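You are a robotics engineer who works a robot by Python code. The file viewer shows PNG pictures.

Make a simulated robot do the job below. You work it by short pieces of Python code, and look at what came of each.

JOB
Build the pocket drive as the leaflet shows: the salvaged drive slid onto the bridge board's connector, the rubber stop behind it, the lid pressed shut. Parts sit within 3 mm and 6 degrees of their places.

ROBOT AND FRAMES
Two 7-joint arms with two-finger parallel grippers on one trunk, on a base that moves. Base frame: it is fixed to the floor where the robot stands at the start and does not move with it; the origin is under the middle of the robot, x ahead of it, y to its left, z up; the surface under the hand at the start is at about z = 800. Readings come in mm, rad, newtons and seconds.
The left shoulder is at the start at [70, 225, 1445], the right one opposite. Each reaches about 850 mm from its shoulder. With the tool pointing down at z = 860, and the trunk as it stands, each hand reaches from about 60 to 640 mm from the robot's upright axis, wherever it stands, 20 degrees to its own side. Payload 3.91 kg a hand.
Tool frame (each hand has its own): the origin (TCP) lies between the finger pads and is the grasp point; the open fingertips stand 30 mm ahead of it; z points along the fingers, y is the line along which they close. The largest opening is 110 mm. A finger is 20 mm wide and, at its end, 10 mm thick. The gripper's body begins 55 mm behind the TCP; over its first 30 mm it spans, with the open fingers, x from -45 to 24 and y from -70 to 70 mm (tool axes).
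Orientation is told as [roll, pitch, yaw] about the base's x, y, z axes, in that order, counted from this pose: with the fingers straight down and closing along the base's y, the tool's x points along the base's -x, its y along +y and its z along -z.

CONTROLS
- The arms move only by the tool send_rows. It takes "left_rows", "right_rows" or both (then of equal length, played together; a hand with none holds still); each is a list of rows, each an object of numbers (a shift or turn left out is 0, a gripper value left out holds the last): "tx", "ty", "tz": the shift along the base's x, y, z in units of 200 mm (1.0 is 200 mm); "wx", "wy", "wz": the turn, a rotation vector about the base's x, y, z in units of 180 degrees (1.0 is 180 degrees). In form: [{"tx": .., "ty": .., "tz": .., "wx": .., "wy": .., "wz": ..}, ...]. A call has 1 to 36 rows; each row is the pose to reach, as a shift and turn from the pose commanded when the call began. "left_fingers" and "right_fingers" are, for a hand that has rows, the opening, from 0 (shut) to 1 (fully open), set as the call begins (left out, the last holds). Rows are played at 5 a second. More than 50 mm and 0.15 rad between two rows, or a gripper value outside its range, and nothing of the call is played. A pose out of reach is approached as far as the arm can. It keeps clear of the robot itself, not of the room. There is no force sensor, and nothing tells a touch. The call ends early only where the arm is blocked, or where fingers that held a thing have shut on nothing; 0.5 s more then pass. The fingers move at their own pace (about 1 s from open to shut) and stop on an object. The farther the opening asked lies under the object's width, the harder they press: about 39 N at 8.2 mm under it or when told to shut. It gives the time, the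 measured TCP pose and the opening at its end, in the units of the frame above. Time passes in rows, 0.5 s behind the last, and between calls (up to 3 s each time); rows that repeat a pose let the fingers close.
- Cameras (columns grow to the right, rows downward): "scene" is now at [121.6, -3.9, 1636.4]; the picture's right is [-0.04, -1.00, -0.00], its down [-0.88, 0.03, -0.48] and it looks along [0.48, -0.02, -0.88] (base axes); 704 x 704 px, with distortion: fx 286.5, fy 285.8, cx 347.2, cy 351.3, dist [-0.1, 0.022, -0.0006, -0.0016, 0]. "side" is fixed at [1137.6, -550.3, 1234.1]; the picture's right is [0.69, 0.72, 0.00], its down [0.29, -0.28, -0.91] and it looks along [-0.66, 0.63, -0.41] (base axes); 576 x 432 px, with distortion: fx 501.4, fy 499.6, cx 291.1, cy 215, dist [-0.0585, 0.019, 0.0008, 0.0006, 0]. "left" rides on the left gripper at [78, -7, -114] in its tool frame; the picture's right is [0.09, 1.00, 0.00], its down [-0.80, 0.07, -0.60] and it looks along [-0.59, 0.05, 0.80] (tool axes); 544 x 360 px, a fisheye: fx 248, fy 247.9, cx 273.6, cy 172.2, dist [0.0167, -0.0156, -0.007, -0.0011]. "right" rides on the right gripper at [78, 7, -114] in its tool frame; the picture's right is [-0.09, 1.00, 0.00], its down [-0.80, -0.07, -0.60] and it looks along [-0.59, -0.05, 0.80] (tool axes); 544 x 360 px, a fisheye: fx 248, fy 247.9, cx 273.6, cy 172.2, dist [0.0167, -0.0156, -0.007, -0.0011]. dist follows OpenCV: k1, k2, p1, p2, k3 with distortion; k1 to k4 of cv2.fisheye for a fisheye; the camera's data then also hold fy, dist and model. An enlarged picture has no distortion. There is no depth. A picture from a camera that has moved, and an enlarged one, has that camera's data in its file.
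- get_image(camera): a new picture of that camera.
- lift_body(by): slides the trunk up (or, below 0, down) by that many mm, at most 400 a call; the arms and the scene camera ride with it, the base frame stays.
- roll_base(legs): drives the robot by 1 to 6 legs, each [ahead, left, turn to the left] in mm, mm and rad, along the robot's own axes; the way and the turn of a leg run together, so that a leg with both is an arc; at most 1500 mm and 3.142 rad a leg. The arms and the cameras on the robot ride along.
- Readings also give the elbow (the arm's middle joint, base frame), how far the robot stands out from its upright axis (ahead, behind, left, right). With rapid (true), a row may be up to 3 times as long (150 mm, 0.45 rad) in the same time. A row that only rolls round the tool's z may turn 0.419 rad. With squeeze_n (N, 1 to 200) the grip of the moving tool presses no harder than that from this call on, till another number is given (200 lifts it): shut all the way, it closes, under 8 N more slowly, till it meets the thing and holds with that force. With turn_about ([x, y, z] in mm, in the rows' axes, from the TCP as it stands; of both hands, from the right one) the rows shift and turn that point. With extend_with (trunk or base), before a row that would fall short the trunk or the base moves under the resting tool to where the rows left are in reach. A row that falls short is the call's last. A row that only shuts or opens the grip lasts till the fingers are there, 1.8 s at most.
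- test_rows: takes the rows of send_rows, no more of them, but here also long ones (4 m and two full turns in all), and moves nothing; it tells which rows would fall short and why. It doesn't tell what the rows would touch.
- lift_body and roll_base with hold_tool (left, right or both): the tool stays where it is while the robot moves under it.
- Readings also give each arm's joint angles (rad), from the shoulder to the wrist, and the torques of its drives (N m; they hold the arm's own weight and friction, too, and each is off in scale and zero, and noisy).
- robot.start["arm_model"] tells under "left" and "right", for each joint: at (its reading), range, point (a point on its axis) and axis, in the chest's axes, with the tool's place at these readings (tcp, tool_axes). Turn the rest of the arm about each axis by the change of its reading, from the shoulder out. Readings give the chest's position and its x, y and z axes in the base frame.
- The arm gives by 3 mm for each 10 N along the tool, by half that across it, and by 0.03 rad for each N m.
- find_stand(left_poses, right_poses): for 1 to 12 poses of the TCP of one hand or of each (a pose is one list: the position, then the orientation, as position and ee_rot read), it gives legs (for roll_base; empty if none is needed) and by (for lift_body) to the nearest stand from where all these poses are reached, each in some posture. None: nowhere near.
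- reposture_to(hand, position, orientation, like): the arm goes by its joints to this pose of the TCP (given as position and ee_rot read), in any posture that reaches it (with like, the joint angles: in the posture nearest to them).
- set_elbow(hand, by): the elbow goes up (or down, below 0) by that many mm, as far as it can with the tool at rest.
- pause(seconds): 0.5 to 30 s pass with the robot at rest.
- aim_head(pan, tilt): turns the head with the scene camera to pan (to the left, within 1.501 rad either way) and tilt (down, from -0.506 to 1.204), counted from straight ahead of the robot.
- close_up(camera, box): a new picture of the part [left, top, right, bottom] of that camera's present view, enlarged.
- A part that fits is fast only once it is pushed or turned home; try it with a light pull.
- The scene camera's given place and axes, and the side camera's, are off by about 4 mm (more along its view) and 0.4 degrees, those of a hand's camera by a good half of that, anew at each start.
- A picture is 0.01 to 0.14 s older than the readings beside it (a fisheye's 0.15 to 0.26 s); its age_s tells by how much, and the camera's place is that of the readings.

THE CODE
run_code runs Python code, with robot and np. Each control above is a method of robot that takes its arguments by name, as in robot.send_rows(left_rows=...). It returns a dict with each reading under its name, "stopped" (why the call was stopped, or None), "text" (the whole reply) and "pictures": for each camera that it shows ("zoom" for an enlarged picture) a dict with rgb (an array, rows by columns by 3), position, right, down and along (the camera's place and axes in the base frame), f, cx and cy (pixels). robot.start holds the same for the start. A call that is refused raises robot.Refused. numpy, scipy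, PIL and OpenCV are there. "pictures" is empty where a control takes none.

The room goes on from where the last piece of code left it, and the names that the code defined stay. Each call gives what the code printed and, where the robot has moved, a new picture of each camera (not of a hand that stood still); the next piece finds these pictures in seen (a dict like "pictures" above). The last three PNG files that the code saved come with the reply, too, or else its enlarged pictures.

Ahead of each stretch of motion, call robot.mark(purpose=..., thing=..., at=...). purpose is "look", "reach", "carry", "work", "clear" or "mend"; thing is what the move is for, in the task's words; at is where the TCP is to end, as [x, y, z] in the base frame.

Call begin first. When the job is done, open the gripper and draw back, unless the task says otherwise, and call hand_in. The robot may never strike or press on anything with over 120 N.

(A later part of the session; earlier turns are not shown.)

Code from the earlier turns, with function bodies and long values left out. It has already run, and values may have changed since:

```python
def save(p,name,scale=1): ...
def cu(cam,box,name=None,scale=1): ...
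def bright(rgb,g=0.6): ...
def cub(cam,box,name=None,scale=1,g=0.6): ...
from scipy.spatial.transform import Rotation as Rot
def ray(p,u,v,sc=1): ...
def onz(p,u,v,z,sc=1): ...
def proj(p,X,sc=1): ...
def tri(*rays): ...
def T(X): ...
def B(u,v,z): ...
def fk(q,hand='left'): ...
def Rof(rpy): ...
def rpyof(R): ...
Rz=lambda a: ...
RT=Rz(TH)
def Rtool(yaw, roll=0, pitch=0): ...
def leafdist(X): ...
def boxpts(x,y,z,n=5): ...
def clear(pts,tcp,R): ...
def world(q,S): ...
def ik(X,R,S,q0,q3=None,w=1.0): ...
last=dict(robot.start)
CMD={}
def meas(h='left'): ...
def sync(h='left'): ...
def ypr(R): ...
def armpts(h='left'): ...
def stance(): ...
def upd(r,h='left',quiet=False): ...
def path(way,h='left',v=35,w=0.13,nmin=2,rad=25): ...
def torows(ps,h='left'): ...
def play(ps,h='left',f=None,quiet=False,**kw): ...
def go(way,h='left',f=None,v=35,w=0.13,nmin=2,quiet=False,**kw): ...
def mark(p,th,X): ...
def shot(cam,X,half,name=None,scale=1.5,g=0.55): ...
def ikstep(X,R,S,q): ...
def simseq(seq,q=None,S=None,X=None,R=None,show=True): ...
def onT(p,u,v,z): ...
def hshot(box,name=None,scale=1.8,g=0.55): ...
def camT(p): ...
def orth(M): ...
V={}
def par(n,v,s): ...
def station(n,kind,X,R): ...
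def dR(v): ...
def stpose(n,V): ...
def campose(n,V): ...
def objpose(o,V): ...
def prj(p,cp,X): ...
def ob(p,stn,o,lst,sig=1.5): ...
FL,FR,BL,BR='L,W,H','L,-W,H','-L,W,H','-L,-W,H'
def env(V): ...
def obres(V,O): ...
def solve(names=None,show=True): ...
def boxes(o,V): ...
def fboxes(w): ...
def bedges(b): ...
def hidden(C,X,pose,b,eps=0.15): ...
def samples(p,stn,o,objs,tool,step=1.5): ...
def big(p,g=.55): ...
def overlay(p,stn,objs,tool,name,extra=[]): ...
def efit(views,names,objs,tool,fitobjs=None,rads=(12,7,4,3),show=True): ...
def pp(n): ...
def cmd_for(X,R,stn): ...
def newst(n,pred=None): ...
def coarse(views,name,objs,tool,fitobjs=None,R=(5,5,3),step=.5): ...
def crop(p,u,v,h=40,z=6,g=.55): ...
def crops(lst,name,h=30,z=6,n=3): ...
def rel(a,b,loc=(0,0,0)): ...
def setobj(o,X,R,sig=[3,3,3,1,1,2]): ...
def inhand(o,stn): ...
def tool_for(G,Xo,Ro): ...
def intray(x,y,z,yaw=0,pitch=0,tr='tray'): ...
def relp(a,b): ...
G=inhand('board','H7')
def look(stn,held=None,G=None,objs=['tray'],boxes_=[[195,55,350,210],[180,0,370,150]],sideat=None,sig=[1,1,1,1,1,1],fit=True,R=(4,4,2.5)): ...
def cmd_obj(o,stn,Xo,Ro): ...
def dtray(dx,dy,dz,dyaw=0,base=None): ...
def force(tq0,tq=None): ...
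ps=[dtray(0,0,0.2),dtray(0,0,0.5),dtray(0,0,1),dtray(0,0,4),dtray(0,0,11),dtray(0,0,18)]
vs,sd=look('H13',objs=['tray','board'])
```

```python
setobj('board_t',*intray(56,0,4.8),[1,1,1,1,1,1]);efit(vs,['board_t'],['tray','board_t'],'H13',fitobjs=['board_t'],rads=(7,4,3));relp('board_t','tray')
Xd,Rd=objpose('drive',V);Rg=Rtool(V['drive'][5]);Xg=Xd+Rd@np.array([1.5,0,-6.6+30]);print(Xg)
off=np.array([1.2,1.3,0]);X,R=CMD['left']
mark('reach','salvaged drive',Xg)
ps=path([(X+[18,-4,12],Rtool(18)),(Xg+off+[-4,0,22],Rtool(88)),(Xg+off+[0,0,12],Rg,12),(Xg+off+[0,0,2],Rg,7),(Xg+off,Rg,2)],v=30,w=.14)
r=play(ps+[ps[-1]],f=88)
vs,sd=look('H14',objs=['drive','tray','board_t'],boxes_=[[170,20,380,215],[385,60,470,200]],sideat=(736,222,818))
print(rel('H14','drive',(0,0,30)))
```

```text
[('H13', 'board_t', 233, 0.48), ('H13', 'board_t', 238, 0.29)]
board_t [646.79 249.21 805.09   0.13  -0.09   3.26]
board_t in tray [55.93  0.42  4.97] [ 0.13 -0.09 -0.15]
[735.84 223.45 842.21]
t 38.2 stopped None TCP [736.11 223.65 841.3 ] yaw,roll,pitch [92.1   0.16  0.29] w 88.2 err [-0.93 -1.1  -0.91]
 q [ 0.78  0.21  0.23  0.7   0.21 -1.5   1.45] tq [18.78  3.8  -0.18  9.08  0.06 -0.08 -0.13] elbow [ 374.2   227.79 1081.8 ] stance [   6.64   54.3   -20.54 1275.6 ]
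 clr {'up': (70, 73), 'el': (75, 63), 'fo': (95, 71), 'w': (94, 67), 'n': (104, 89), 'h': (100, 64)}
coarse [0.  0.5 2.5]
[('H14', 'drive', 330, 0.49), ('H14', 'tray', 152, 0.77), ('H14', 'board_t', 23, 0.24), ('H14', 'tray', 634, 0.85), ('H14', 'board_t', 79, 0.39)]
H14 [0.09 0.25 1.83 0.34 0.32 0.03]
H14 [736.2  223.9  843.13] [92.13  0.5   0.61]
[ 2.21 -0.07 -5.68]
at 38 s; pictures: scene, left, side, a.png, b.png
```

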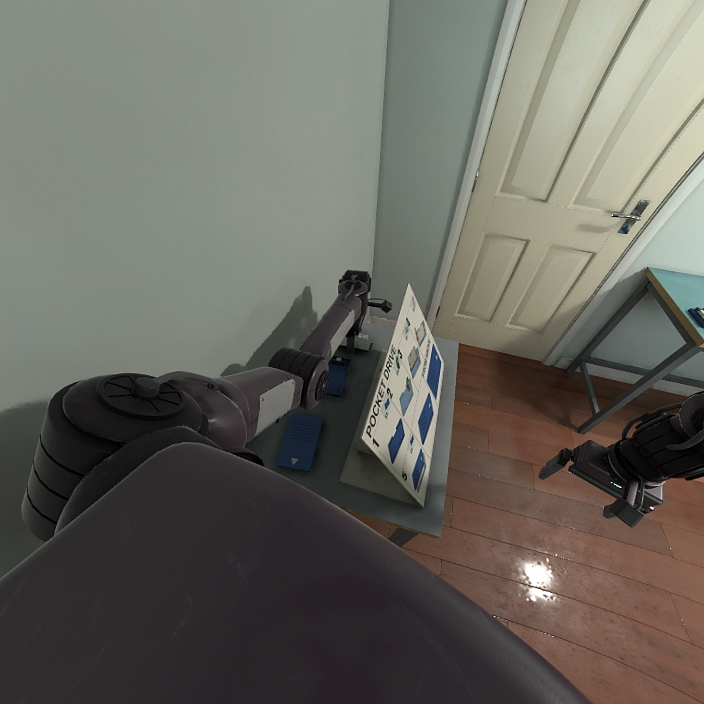

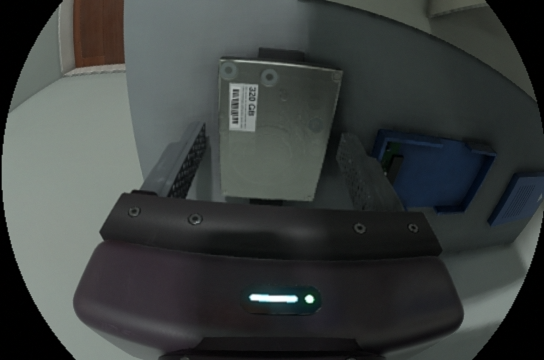

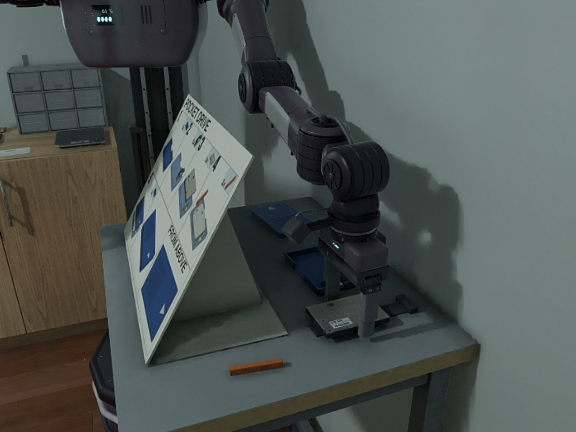

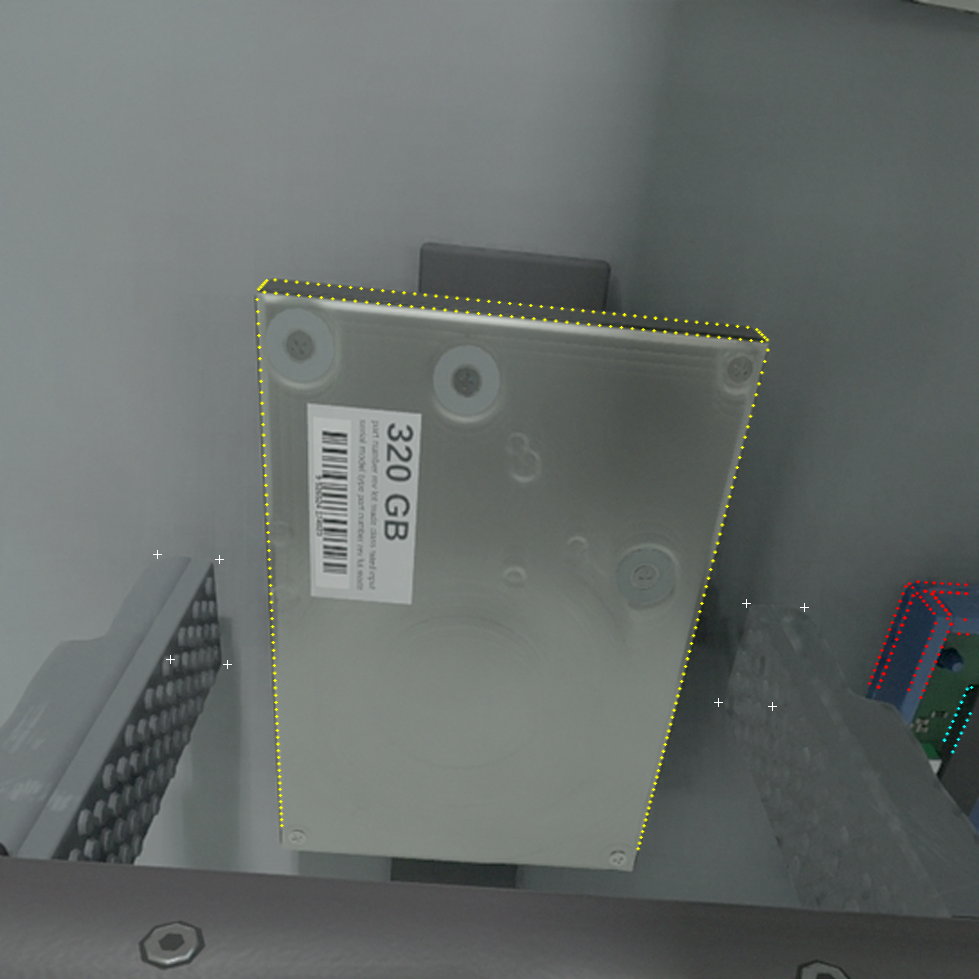

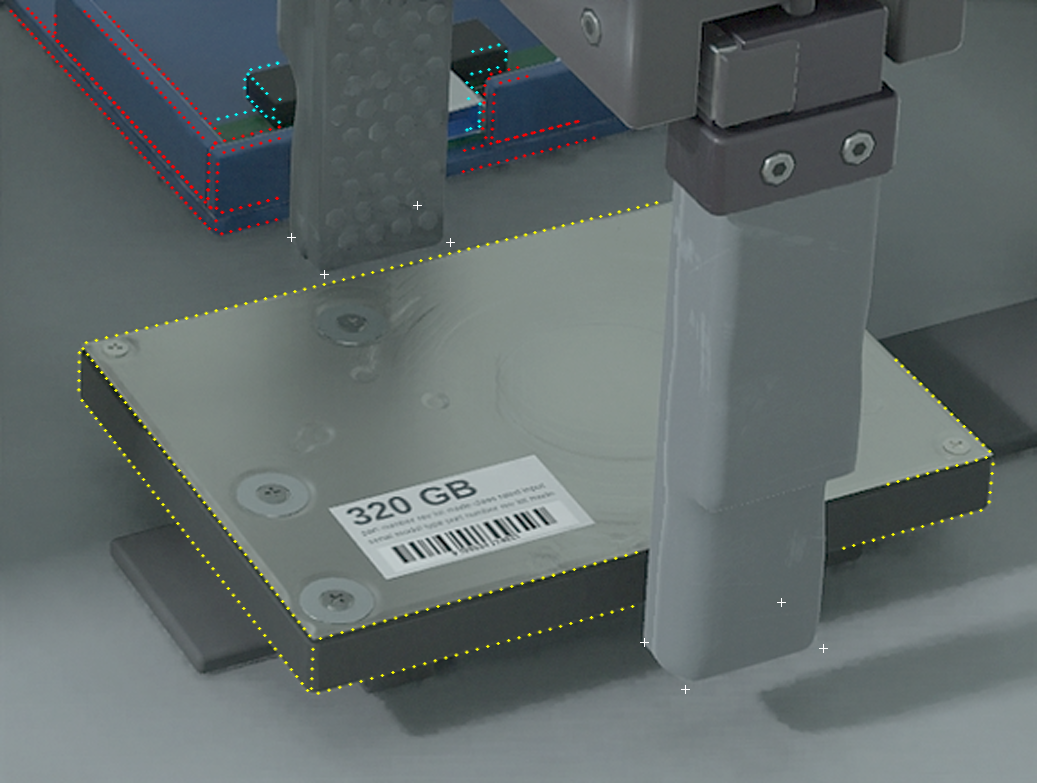

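```python
X,R=CMD['left'];X1=X+[0,0,-1.0]
r=play([(X1,R)]*5,f=0,squeeze_n=39)
vs,sd=look('H15',objs=['drive','tray','board_t'],boxes_=[[170,20,380,215],[385,60,470,200]],sideat=(736,222,818))
print(rel('H15','drive',(0,0,30)))
G=inhand('drive','H15')
assert 66<last['left_gripper_width']<72
Xp,Rp=tool_for(G,*intray(-11.3,0,14+9.5+4));print(Xp,ypr(Rp));Xp=Xp+[1.2,1.0,-.5]
X,R=CMD['left']
mark('carry','salvaged drive',Xp)
ps=path([(X+[0,0,14],R,9),(X+[-20,3,22],Rtool(82)),(Xp+[14,-2,12],Rtool(12)),(Xp+[0,0,2],Rp,12),(Xp,Rp,2)],v=30)
r=play(ps+[ps[-1]]*2)
TB=['tray','board_t'];DB=[[185,30,365,210],[200,25,350,125]]
vs,sd=look('H16','drive_h',G,objs=TB,boxes_=DB,sideat=(591,245,815),sig=[.7,.7,.5,.5,.8,.5]);tq_d=last['left_joint torques']
```

```text
t 39.5 stopped None TCP [734.51 225.14 840.2 ] yaw,roll,pitch [92.16  0.05  0.23] w 69.0 err [-2.53  0.39 -1.01]
 q [ 0.78  0.21  0.23  0.69  0.21 -1.49  1.45] tq [19.32  4.09 -0.25  8.73 -0.02  0.   -0.09] elbow [ 374.2   227.79 1081.8 ] stance [   6.74   54.34  -20.54 1275.6 ]
 clr {'up': (70, 73), 'el': (75, 63), 'fo': (95, 71), 'w': (93, 67), 'n': (103, 90), 'h': (98, 66)}
coarse [ 1.  -1.   2.5]
[('H15', 'drive', 176, 0.57), ('H15', 'tray', 179, 0.49), ('H15', 'board_t', 83, 0.26), ('H15', 'tray', 608, 0.8), ('H15', 'board_t', 142, 0.49)]
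H15 [ 1.18 -1.67  2.51 -0.02  0.17 -0.21]
H15 [735.69 223.48 842.71] [91.94  0.03  0.4 ]
[ 1.56  0.36 -6.1 ]
[581.23 245.04 851.52] [ 3.41  0.4  -0.02]
t 44.1 stopped None TCP [586.99 244.56 856.7 ] yaw,roll,pitch [ 7.47  0.06 -0.05] w 69.0 err [ 4.56 -1.48  5.68]
 q [ 0.32 -0.03  0.64  1.52 -0.85 -1.85  0.71] tq [12.8   3.85 -1.17  8.26 -0.01  0.02 -0.1 ] elbow [249.72 207.31 996.8 ] stance [   5.27   54.48  -20.54 1274.8 ]
 clr {'up': (70, 84), 'el': (95, 77), 'fo': (38, 92), 'w': (34, 96), 'n': (84, 106), 'h': (52, 115)}
coarse [-0.5 -0.5  0. ]
[('H16', 'tray', 486, 1.1), ('H16', 'tray', 425, 1.21)]
H16 [-1.19 -0.48  1.65 -0.03 -0.47  0.22]
[('H16', 'drive_h', 275, 0.51), ('H16', 'drive_h', 217, 0.5), ('side', 'drive_h', 349, 0.66)]
in hand shift [ 0.    0.25 -1.57] [-0.39  0.79  0.13]
drive_h in tray [-6.6  -1.25 35.88] [-0.04  0.31  4.15]
H16 [585.8  244.08 858.35] [ 7.7   0.04 -0.52]
at 44 s; pictures: scene, left, side, a.png, b.png
```

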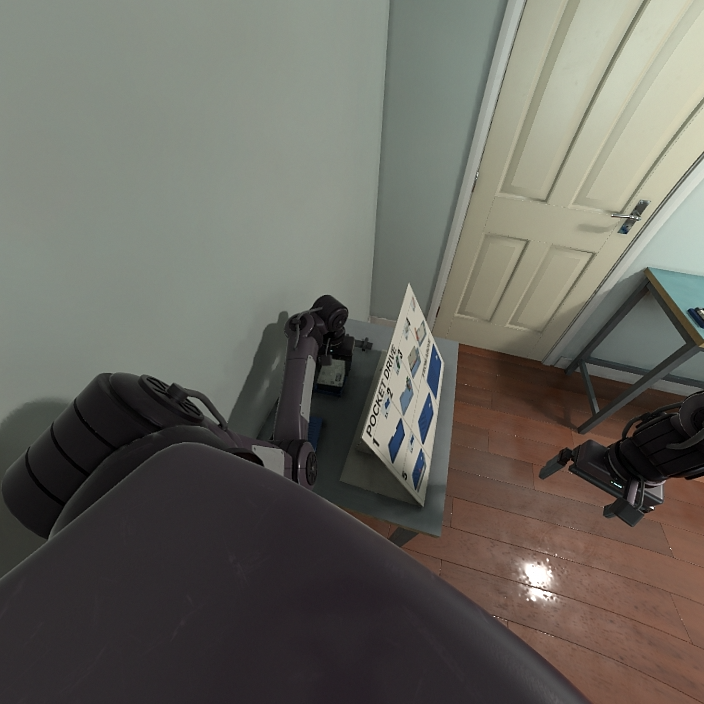

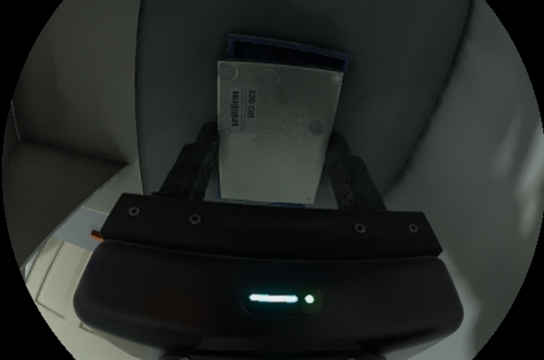

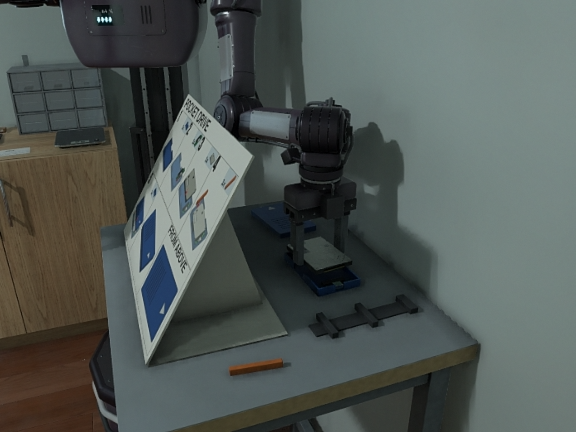

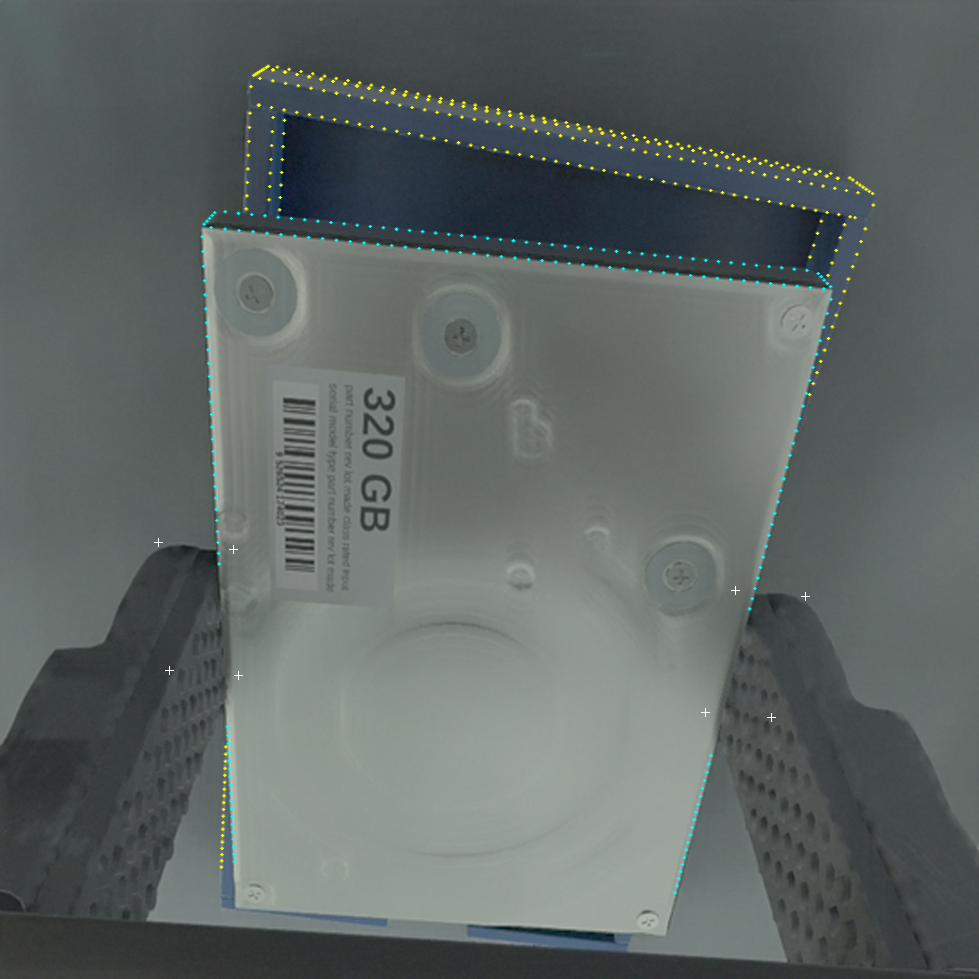

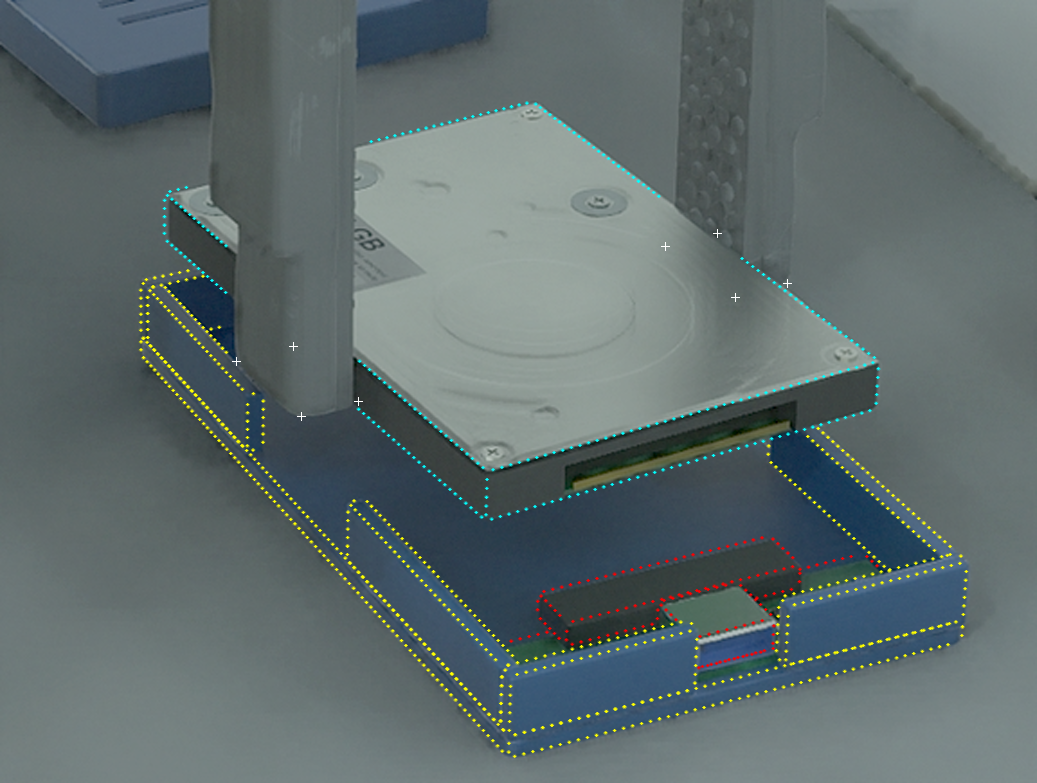

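```python
print(r['text']);print(len(ps));
for p_ in ps[-9:]: print(p_[0],ypr(p_[1]))
def test(ps,h='left'):
    t=robot.test_rows(**{h+'_rows':torows(ps,h)});print(t['text']);return t
sync()
test(path([(Xp,Rp,4),(Xp-[0,0,15],Rp,4)]))
```

```text
t: 44.1
left_position: [635.9, -1.7, 856.7]
left_ee_rot: [0.001, -0.001, -0.267]
left_gripper_width: 69.0
left_joint angles: [0.318, -0.028, 0.637, 1.518, -0.85, -1.85, 0.707]
left_joint torques: [12.8, 3.85, -1.17, 8.26, -0.01, 0.02, -0.1]
left_elbow: [310.5, 94.5, 996.8]
left hand out of reach, approached as far as the arm can: row 15 (row 15: the arm would meet the robot's body; short by 4.0 mm and 0.035 rad)
right_position: [226.5, -429.9, 959.1]
right_ee_rot: [0.002, 0.003, -0.754]
right_gripper_width: 109.9
right_joint angles: [1.496, 0.808, -1.632, 1.728, -1.463, -0.07, 2.489]
right_joint torques: [15.88, 1.38, 7.66, -0.1, -0.04, 0.13, 0.19]
right_elbow: [-55.0, -459.6, 1256.3]
left joints allow a turn about the tool's z of: [0.0, -3.84]
trunk travel left (down, up): [-770.0, 170.0]
robot x, y, heading: [24.1, 49.1, -0.756]
stands out: [538.0, 265.0, 442.0, 497.0]
chest position: [27.4, 46.5, 1274.8]
chest axes: [[0.7289, -0.6846, -0.0041], [0.6846, 0.7289, 0.0], [0.003, -0.0028, 1.0]]
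head pan, tilt: [0.66, 0.85]
17
[653.59 236.32 863.11] [45.17  0.    0.  ]
[641.57 237.94 863.09] [38.2  0.   0. ]
[629.55 239.57 863.07] [31.22  0.    0.  ]
[617.53 241.19 863.05] [24.24  0.    0.  ]
[605.51 242.81 863.04] [17.27  0.    0.  ]
[594.21 244.36 861.43] [10.63  0.06  0.  ]
[585.12 245.65 854.94] [ 5.06  0.32 -0.01]
[582.43 246.04 851.87] [ 3.41  0.4  -0.02]
[582.43 246.04 851.02] [ 3.41  0.4  -0.02]
left hand would fall short: row 3, 4 (row 3: the arm would meet the robot's body; short by 6.0 mm and 0.052 rad; another posture of the arm reaches the last pose; with extend_with the robot looks for a place from which the rows are in reach)
at 44 s; pictures: scene, side
```

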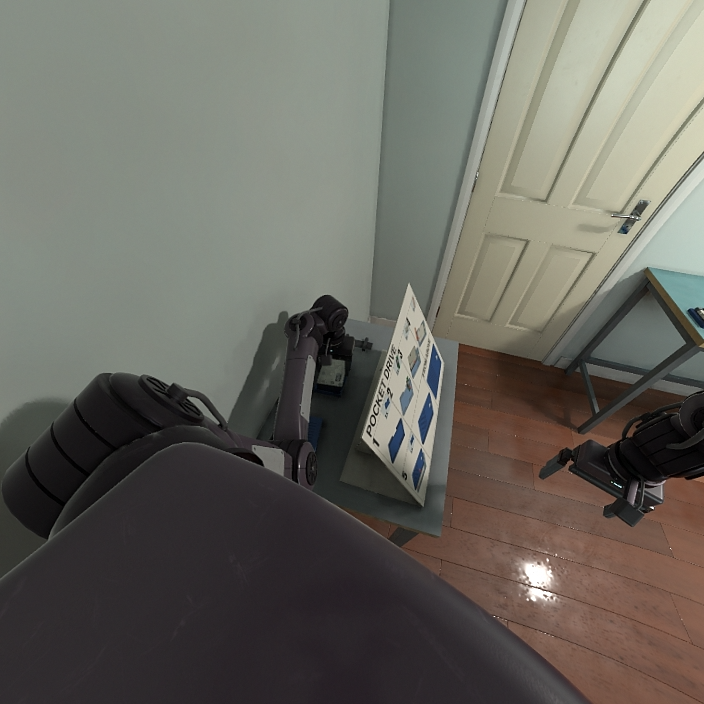

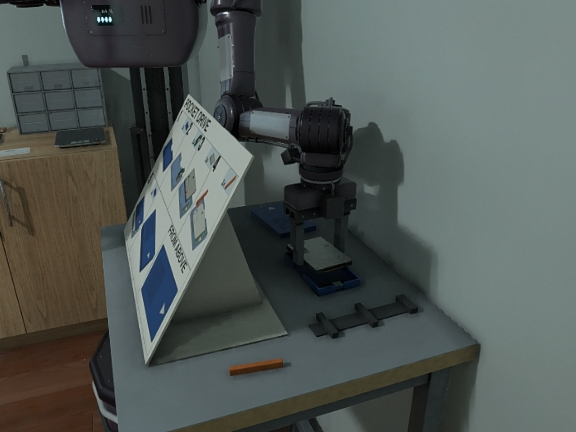

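```python
mark('mend','salvaged drive',CMD['left'][0])
r=robot.lift_body(by=70,hold_tool='left');upd(r);sync();print([l for l in r['text'].split('\n') if 'short' in l or 'allow' in l])
test(path([(Xp,Rp,4),(Xp-[0,0,15],Rp,4)]))
```

```text
t 45.9 stopped None TCP [587.33 244.27 856.4 ] yaw,roll,pitch [ 7.47  0.18 -0.03] w 69.0 err [ 0.34 -0.29 -0.3 ]
 q [ 0.24  0.1   0.49  1.34 -0.81 -1.6   0.79] tq [12.18  4.26 -0.06  8.26 -0.04 -0.11 -0.11] elbow [ 237.43  247.71 1058.6 ] stance [   5.     55.13  -20.54 1343.3 ]
 clr {'up': (62, 112), 'el': (52, 102), 'fo': (30, 115), 'w': (26, 98), 'n': (82, 108), 'h': (52, 115)}
[]
every row is in reach
at 46 s; pictures: scene, right, side
```

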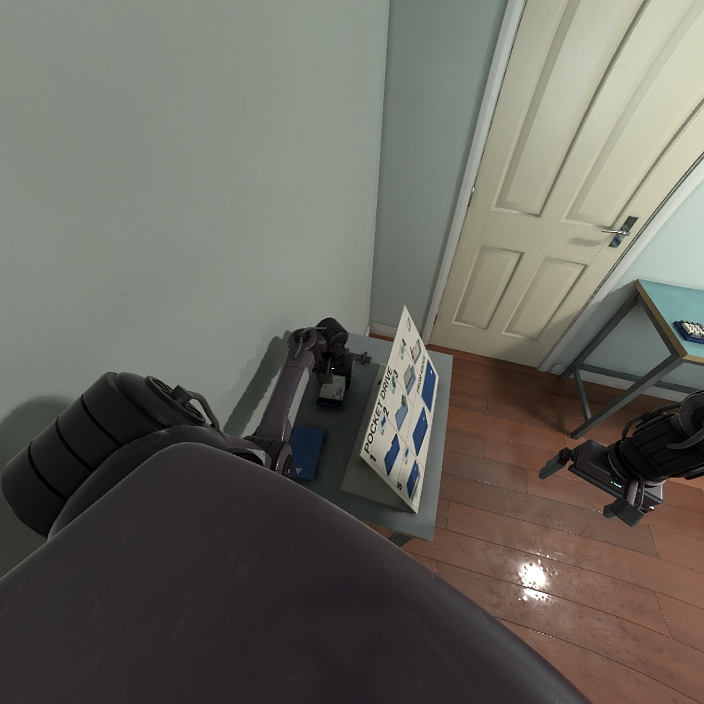

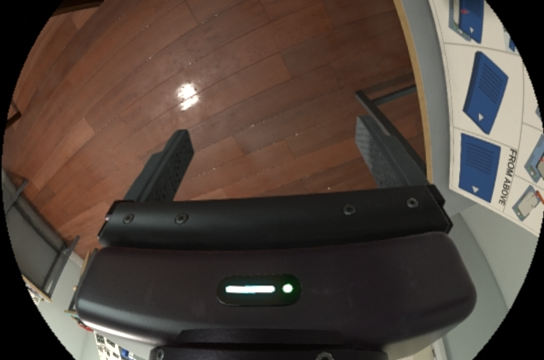

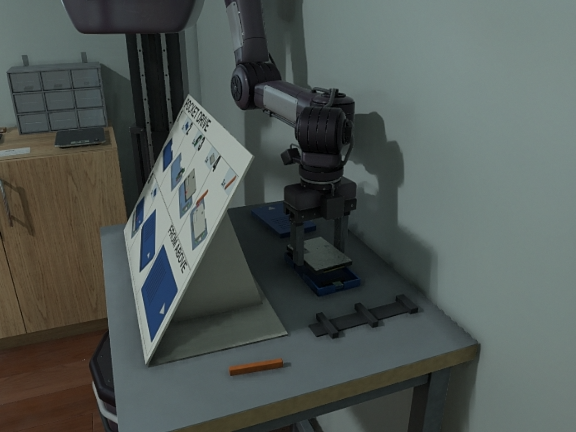

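```python
def look2(stn,held,G,objs,boxes_,sideat,sig=[.5,.5,.5,.3,.5,.5],R=(3,3,3)):
    newst(stn);vs=[(hshot(b,g=.45),stn) for b in boxes_]
    for p,_ in vs: big(p,.45)
    sd=shot('side',sideat,48,None,1.8);al=list(objs)+[held]
    def put():
        Xt,Rt=stpose(stn,V);setobj(held,Xt+Rt@G[0],Rt@G[1],sig)
    put();coarse(vs,stn,al,stn,fitobjs=objs,R=R);put();efit(vs,[stn],al,stn,fitobjs=objs,rads=(7,4,3));put()
    efit(vs,[held],al,stn,fitobjs=[held],rads=(7,4,3),show=False)
    g=inhand(held,stn);print('in hand shift',g[0]-G[0],np.degrees(Rot.from_matrix(g[1]@G[1].T).as_rotvec()));relp(held,objs[0])
    overlay(vs[0][0],stn,al,stn,'a.png');overlay(sd,'side',al,stn,'b.png')
    h2=held+'s';setobj(h2,*objpose(held,V),[1,1,1,.3,.3,.3]);al2=list(objs)+[h2]
    coarse([(sd,'side')],h2,al2,stn,fitobjs=[h2],R=(0,2,3),step=.25);efit([(sd,'side')],[h2],al2,stn,fitobjs=[h2],rads=(4,3),show=False);relp(h2,objs[0])
    return vs,sd
vs,sd=look2('H17','drive_h',G,TB,DB,(591,245,815))
c=cmd_obj('drive_h','H17',*intray(-11.3,0,26.3));print(c[0]-CMD['left'][0],ypr(c[1]))
c=(c[0],Rtool(ypr(c[1])[0],0.3,0))
assert np.linalg.norm(c[0]-Xp)<5
mark('carry','salvaged drive',c[0])
ps=path([(c[0]+[0,0,1.5],c[1],4),(c[0],c[1],1.5)])
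r=play(ps+[ps[-1]]*2)
vs,sd=look2('H18','drive_h',G,TB,DB,(591,245,815));tq_d=last['left_joint torques']
```

```text
coarse [ 0.5 -0.5  0.5]
[('H17', 'tray', 488, 0.87), ('H17', 'tray', 443, 1.08)]
H17 [-0.03 -0.38  1.67 -0.01 -0.41  0.12]
[('H17', 'drive_h', 267, 0.27), ('H17', 'drive_h', 212, 0.48)]
in hand shift [-0.01  0.3  -1.77] [-0.12  0.55  0.12]
drive_h in tray [-5.13 -1.43 35.81] [-0.16  0.13  4.06]
coarse [ 0.   -0.25  0.5 ]
[('side', 'drive_hs', 361, 0.32)]
drive_hs in tray [-5.77 -1.38 35.64] [0.13 0.03 3.78]
[-6.28  0.9  -9.5 ] [ 3.42  0.35 -0.17]
t 47.5 stopped None TCP [581.12 245.13 847.1 ] yaw,roll,pitch [3.23 0.1  0.18] w 69.0 err [ 0.06 -0.04  0.2 ]
 q [ 0.22  0.12  0.48  1.33 -0.84 -1.57  0.75] tq [11.37  4.62  0.21  8.78 -0.05 -0.02 -0.1 ] elbow [ 239.78  256.07 1058.7 ] stance [   4.83   55.27  -20.54 1343.4 ]
 clr {'up': (57, 117), 'el': (47, 107), 'fo': (28, 119), 'w': (24, 99), 'n': (82, 109), 'h': (53, 122)}
coarse [-0.5 -1.   3. ]
[('H18', 'tray', 435, 0.46), ('H18', 'tray', 415, 0.39)]
H18 [-0.19  0.4  -2.07  0.15 -0.45  0.07]
[('H18', 'drive_h', 259, 0.5), ('H18', 'drive_h', 224, 0.52)]
in hand shift [ 0.1   0.25 -1.39] [0.1  1.38 0.21]
drive_h in tray [-11.58   0.69  22.39] [-0.26  1.13 -0.31]
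coarse [0.   0.25 2.75]
[('side', 'drive_hs', 255, 0.36)]
drive_hs in tray [-11.38   0.9   25.05] [0.19 1.58 0.49]
at 48 s; pictures: scene, left, side, a.png, b.png
```

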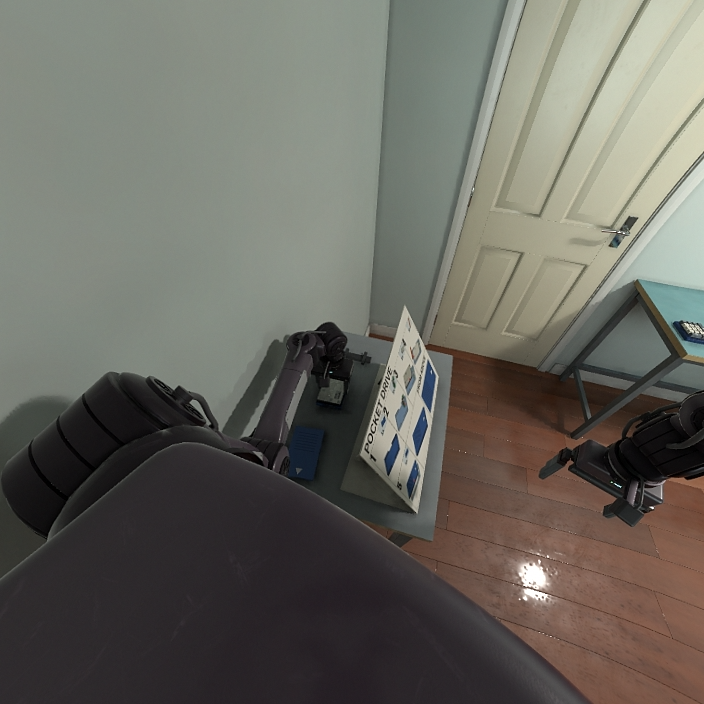

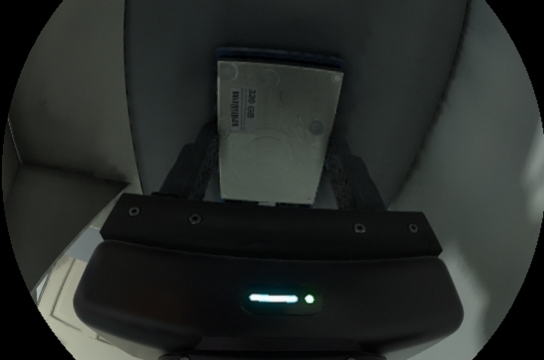

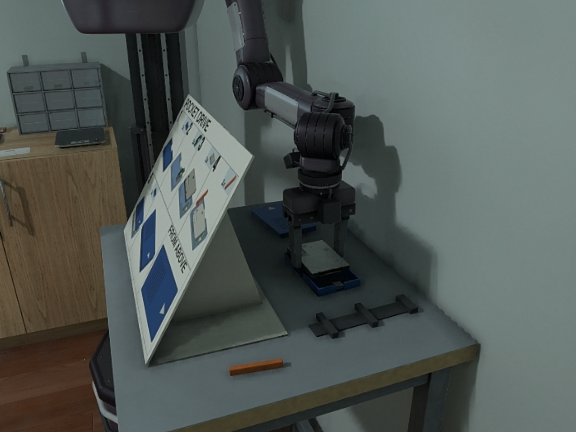

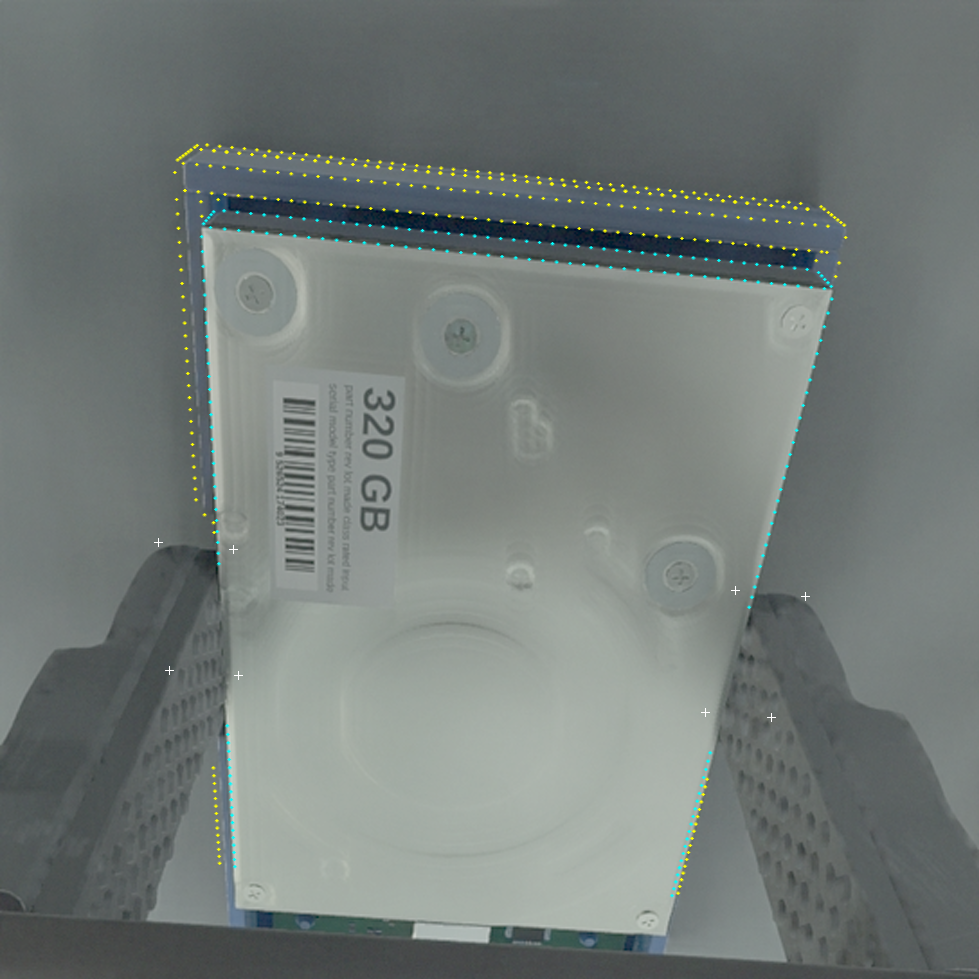

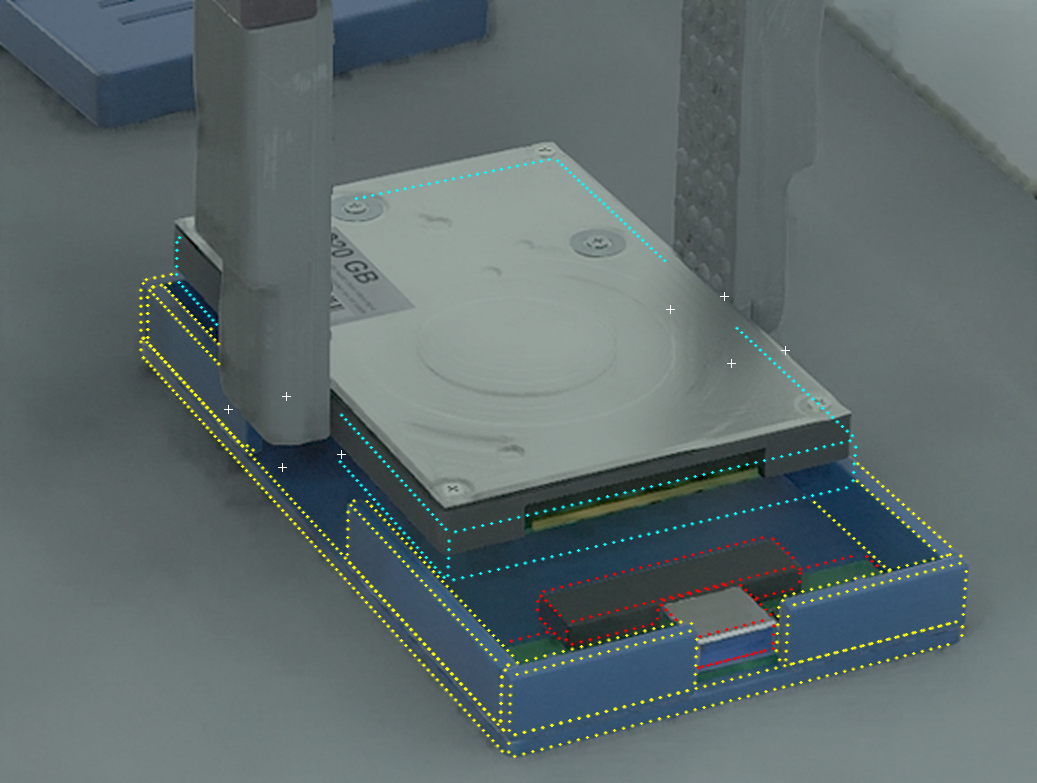

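```python
p=vs[0][0]
crops([(p,188,175),(p,832,245),(p,203,228),(p,832,288),(p,236,909),(p,666,935),(sd,444,508),(sd,851,413),(sd,555,141)],'a.png',h=40,z=5)
```

```text
at 48 s; pictures: a.png
```

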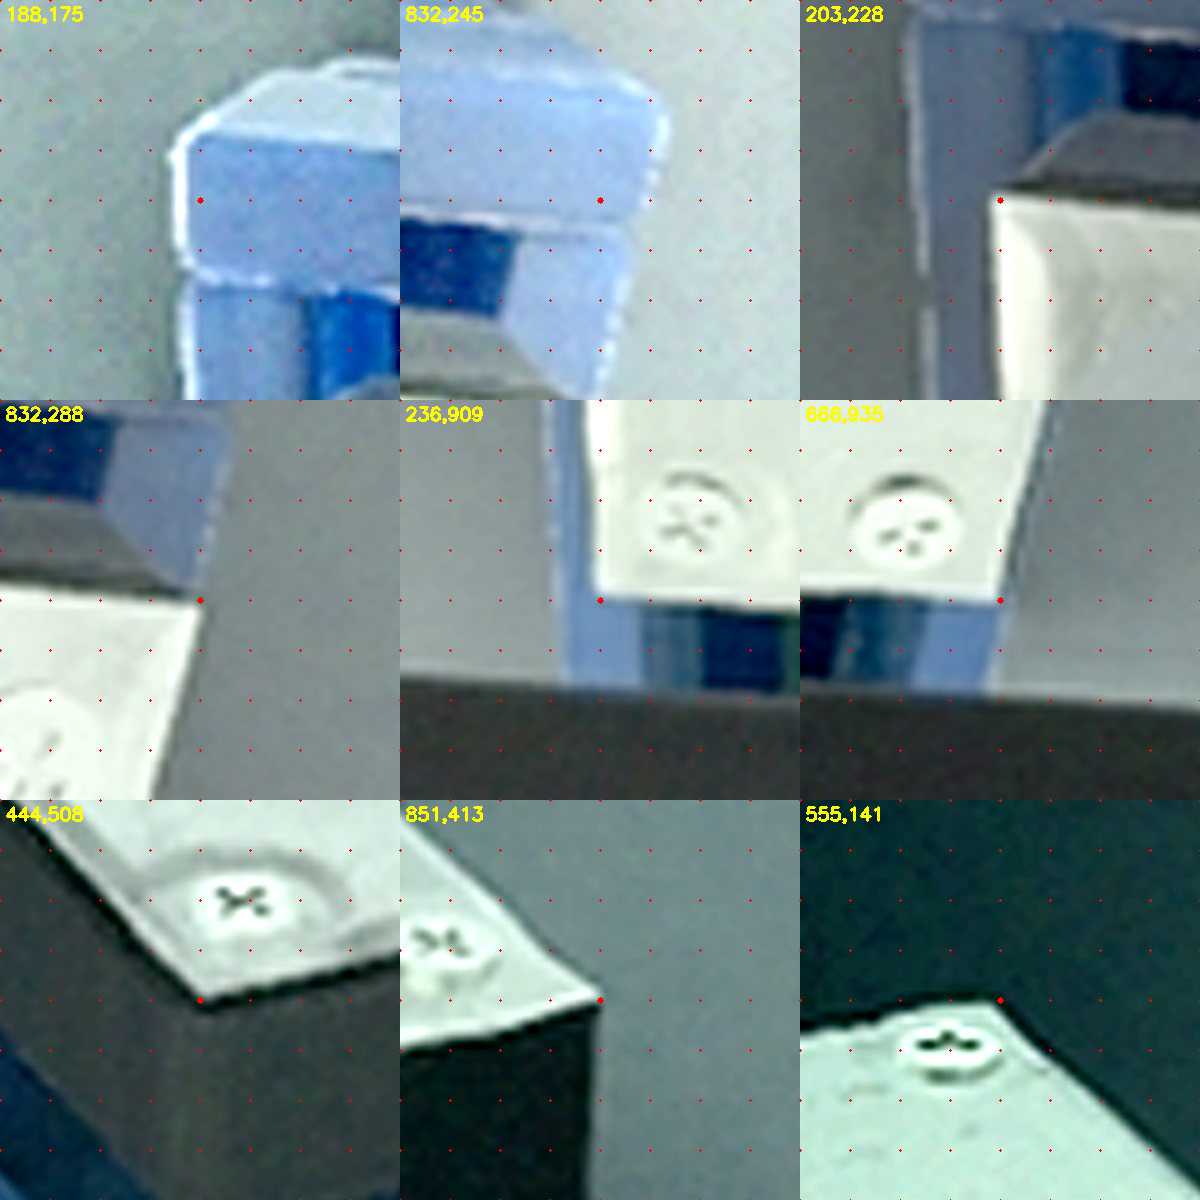

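```python
DH=[('-dl,-dw,0',201,227),('-dl,dw,0',833,288),('dl,-dw,0',235,909),('dl,dw,0',666,935)]
V['H18']=np.zeros(6);setobj('drive_18',*intray(-11.3,0,26.3))
ob(p,'H18','tray',[(BR,181,160),(BL,847,225),('t-L,t-W,H',208,193),('t-L,W-t,H',816,251),('px,-py,pz',305,926),('px,py,pz',588,942)])
ob(p,'H18','drive_18',DH)
ob(sd,'side','drive_18',[('dl,-dw,0',444,509),('dl,dw,0',852,413),('-dl,dw,0',555,140),('-dl,-dw,0',175,219)])
solve(['H18','drive_18']);relp('drive_18','tray');al=TB+['drive_18']
efit(vs+[(sd,'side')],['H18','drive_18'],al,'H18',rads=(3,3));relp('drive_18','tray');print(rel('H18','drive_18',(0,0,30)))
overlay(p,'H18',al,'H18','a.png');overlay(sd,'side',al,'H18','b.png')
```

```text
rms 0.98 bad [('H18', 'tray', '-L,-W,H', [0.8, 1.9]), ('side', 'drive_18', '-dl,dw,0', [-1.9, 0.9])]
{}
H18 [-0.23 -0.12  0.02  0.14 -0.01 -0.06] +- [0.1  0.15 0.19 0.2  0.13 0.07]
drive_18 [579.06 245.   826.01  -0.05   0.45   3.02] +- [0.11 0.1  0.13 0.19 0.14 0.09]
drive_18 in tray [-11.94   0.24  25.89] [-0.05  0.45 -0.38]
[('H18', 'tray', 455, 0.73), ('H18', 'drive_18', 280, 0.8), ('H18', 'tray', 423, 0.54), ('H18', 'drive_18', 222, 1.04), ('side', 'tray', 808, 1.0), ('side', 'board_t', 144, 1.5), ('side', 'drive_18', 315, 0.48)]
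H18 [-0.52 -0.15  0.42  0.27 -0.38 -0.04]
drive_18 [578.93 244.97 826.05   0.08   0.29   3.01]
drive_18 in tray [-12.07   0.22  25.93] [ 0.08  0.29 -0.39]
[ 1.83  0.09 -8.52]
at 48 s; pictures: a.png, b.png
```

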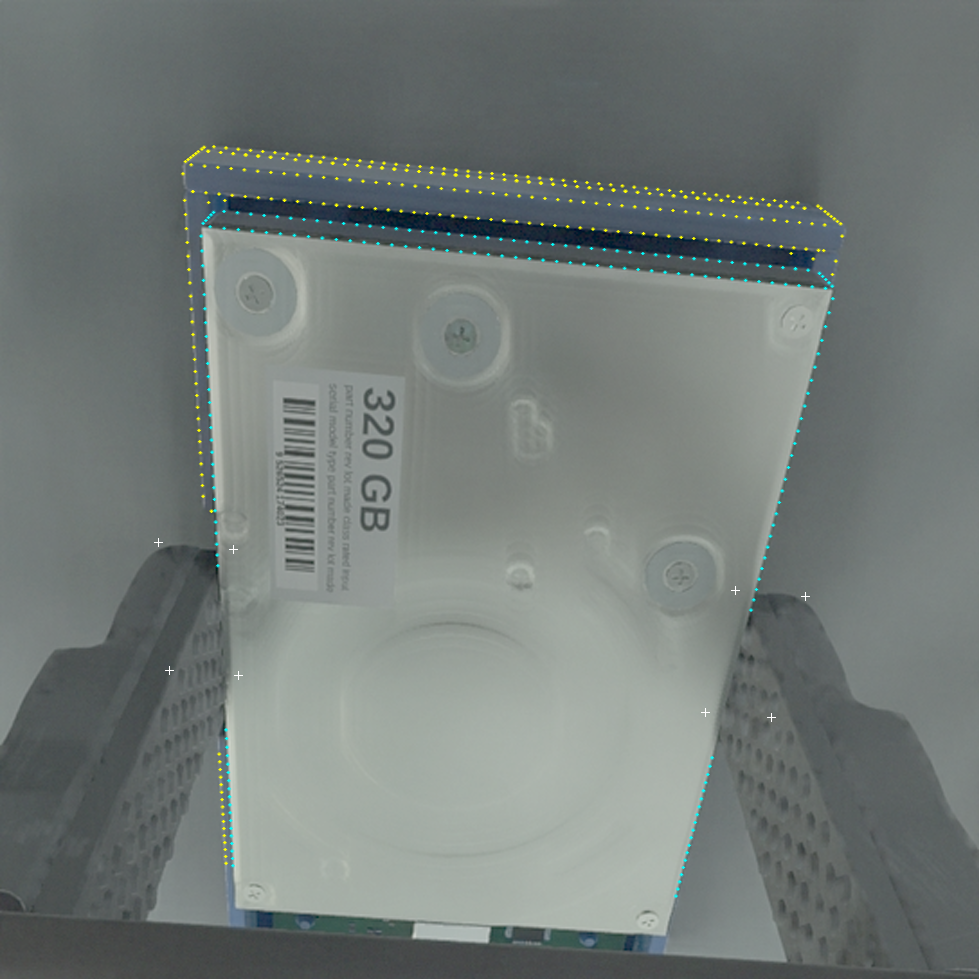

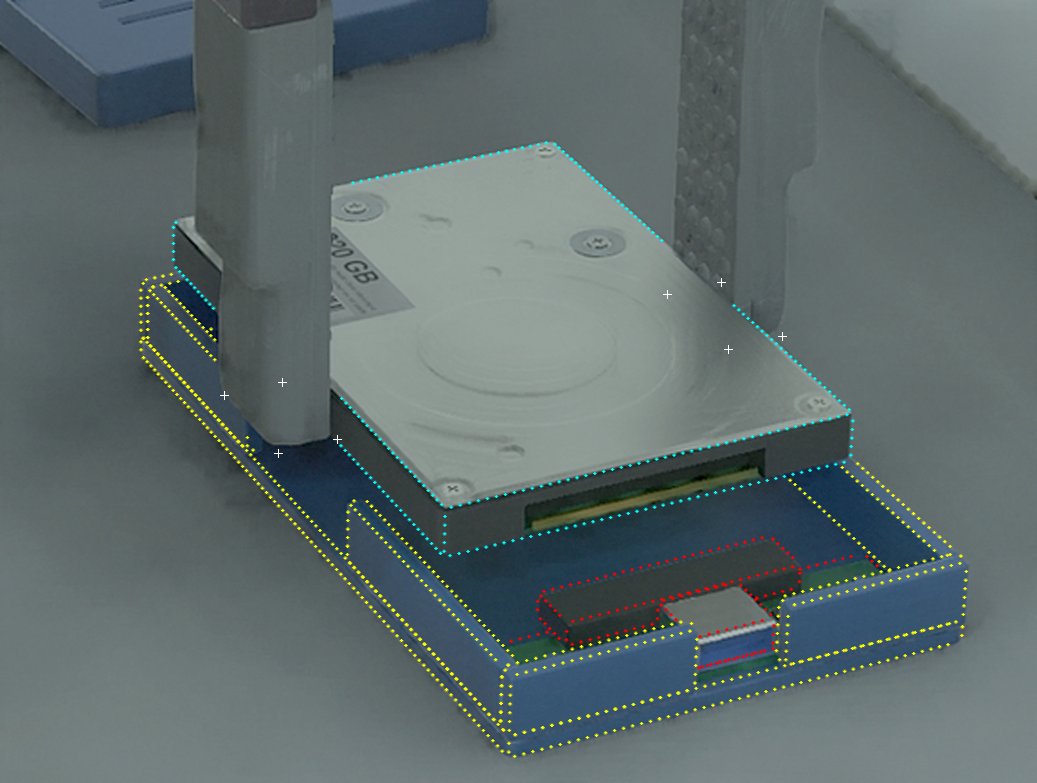

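```python
G=inhand('drive_18','H18')
ps=[dtray(.4,-.15,-1,.25),dtray(.6,-.15,-2.2,.3),dtray(.6,-.15,-3.8,.3),dtray(.6,-.15,-6,.3),dtray(.6,-.15,-8.5,.3),dtray(.6,-.15,-10.6,.3),dtray(.6,-.15,-11.8,.3)]
mark('carry','salvaged drive',ps[-1][0])
r=play(ps+[ps[-1]])
print('force',force(tq_d))
def sidefit(o,init,objs,stn,at=(591,245,815),name='b.png',sig=[1,1,1,.4,.4,.5],R=(1.5,1.5,2)):
    sd=shot('side',at,48,None,1.8);setobj(o,*init,sig);al=list(objs)+[o]
    coarse([(sd,'side')],o,al,stn,fitobjs=[o],R=R,step=.25);efit([(sd,'side')],[o],al,stn,fitobjs=[o],rads=(5,3),show=False);relp(o,objs[0]);overlay(sd,'side',al,stn,name);return sd
newst('H19');p=hshot(DB[0],'a.png',g=.45)
sd=sidefit('drive_h',intray(-11.4,0,14.1),TB,'H19')
```

```text
t 49.2 stopped None TCP [582.04 244.22 836.9 ] yaw,roll,pitch [3.23 0.1  0.18] w 69.0 err [ 0.38 -0.83  1.8 ]
 q [ 0.21  0.14  0.45  1.29 -0.81 -1.53  0.76] tq [11.13  5.09  0.96  8.9  -0.08 -0.07 -0.12] elbow [ 238.6   264.03 1060.4 ] stance [   4.83   55.27  -20.54 1343.4 ]
 clr {'up': (50, 124), 'el': (40, 114), 'fo': (27, 125), 'w': (23, 102), 'n': (82, 112), 'h': (54, 126)}
force [ 0.24  0.99 -0.04]
coarse [ 1.   -1.25  1.5 ]
[('side', 'drive_h', 243, 0.29)]
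drive_h in tray [-11.78  -0.37  14.72] [ 0.09  0.26 -0.47]
at 49 s; pictures: scene, left, side, a.png, b.png
```

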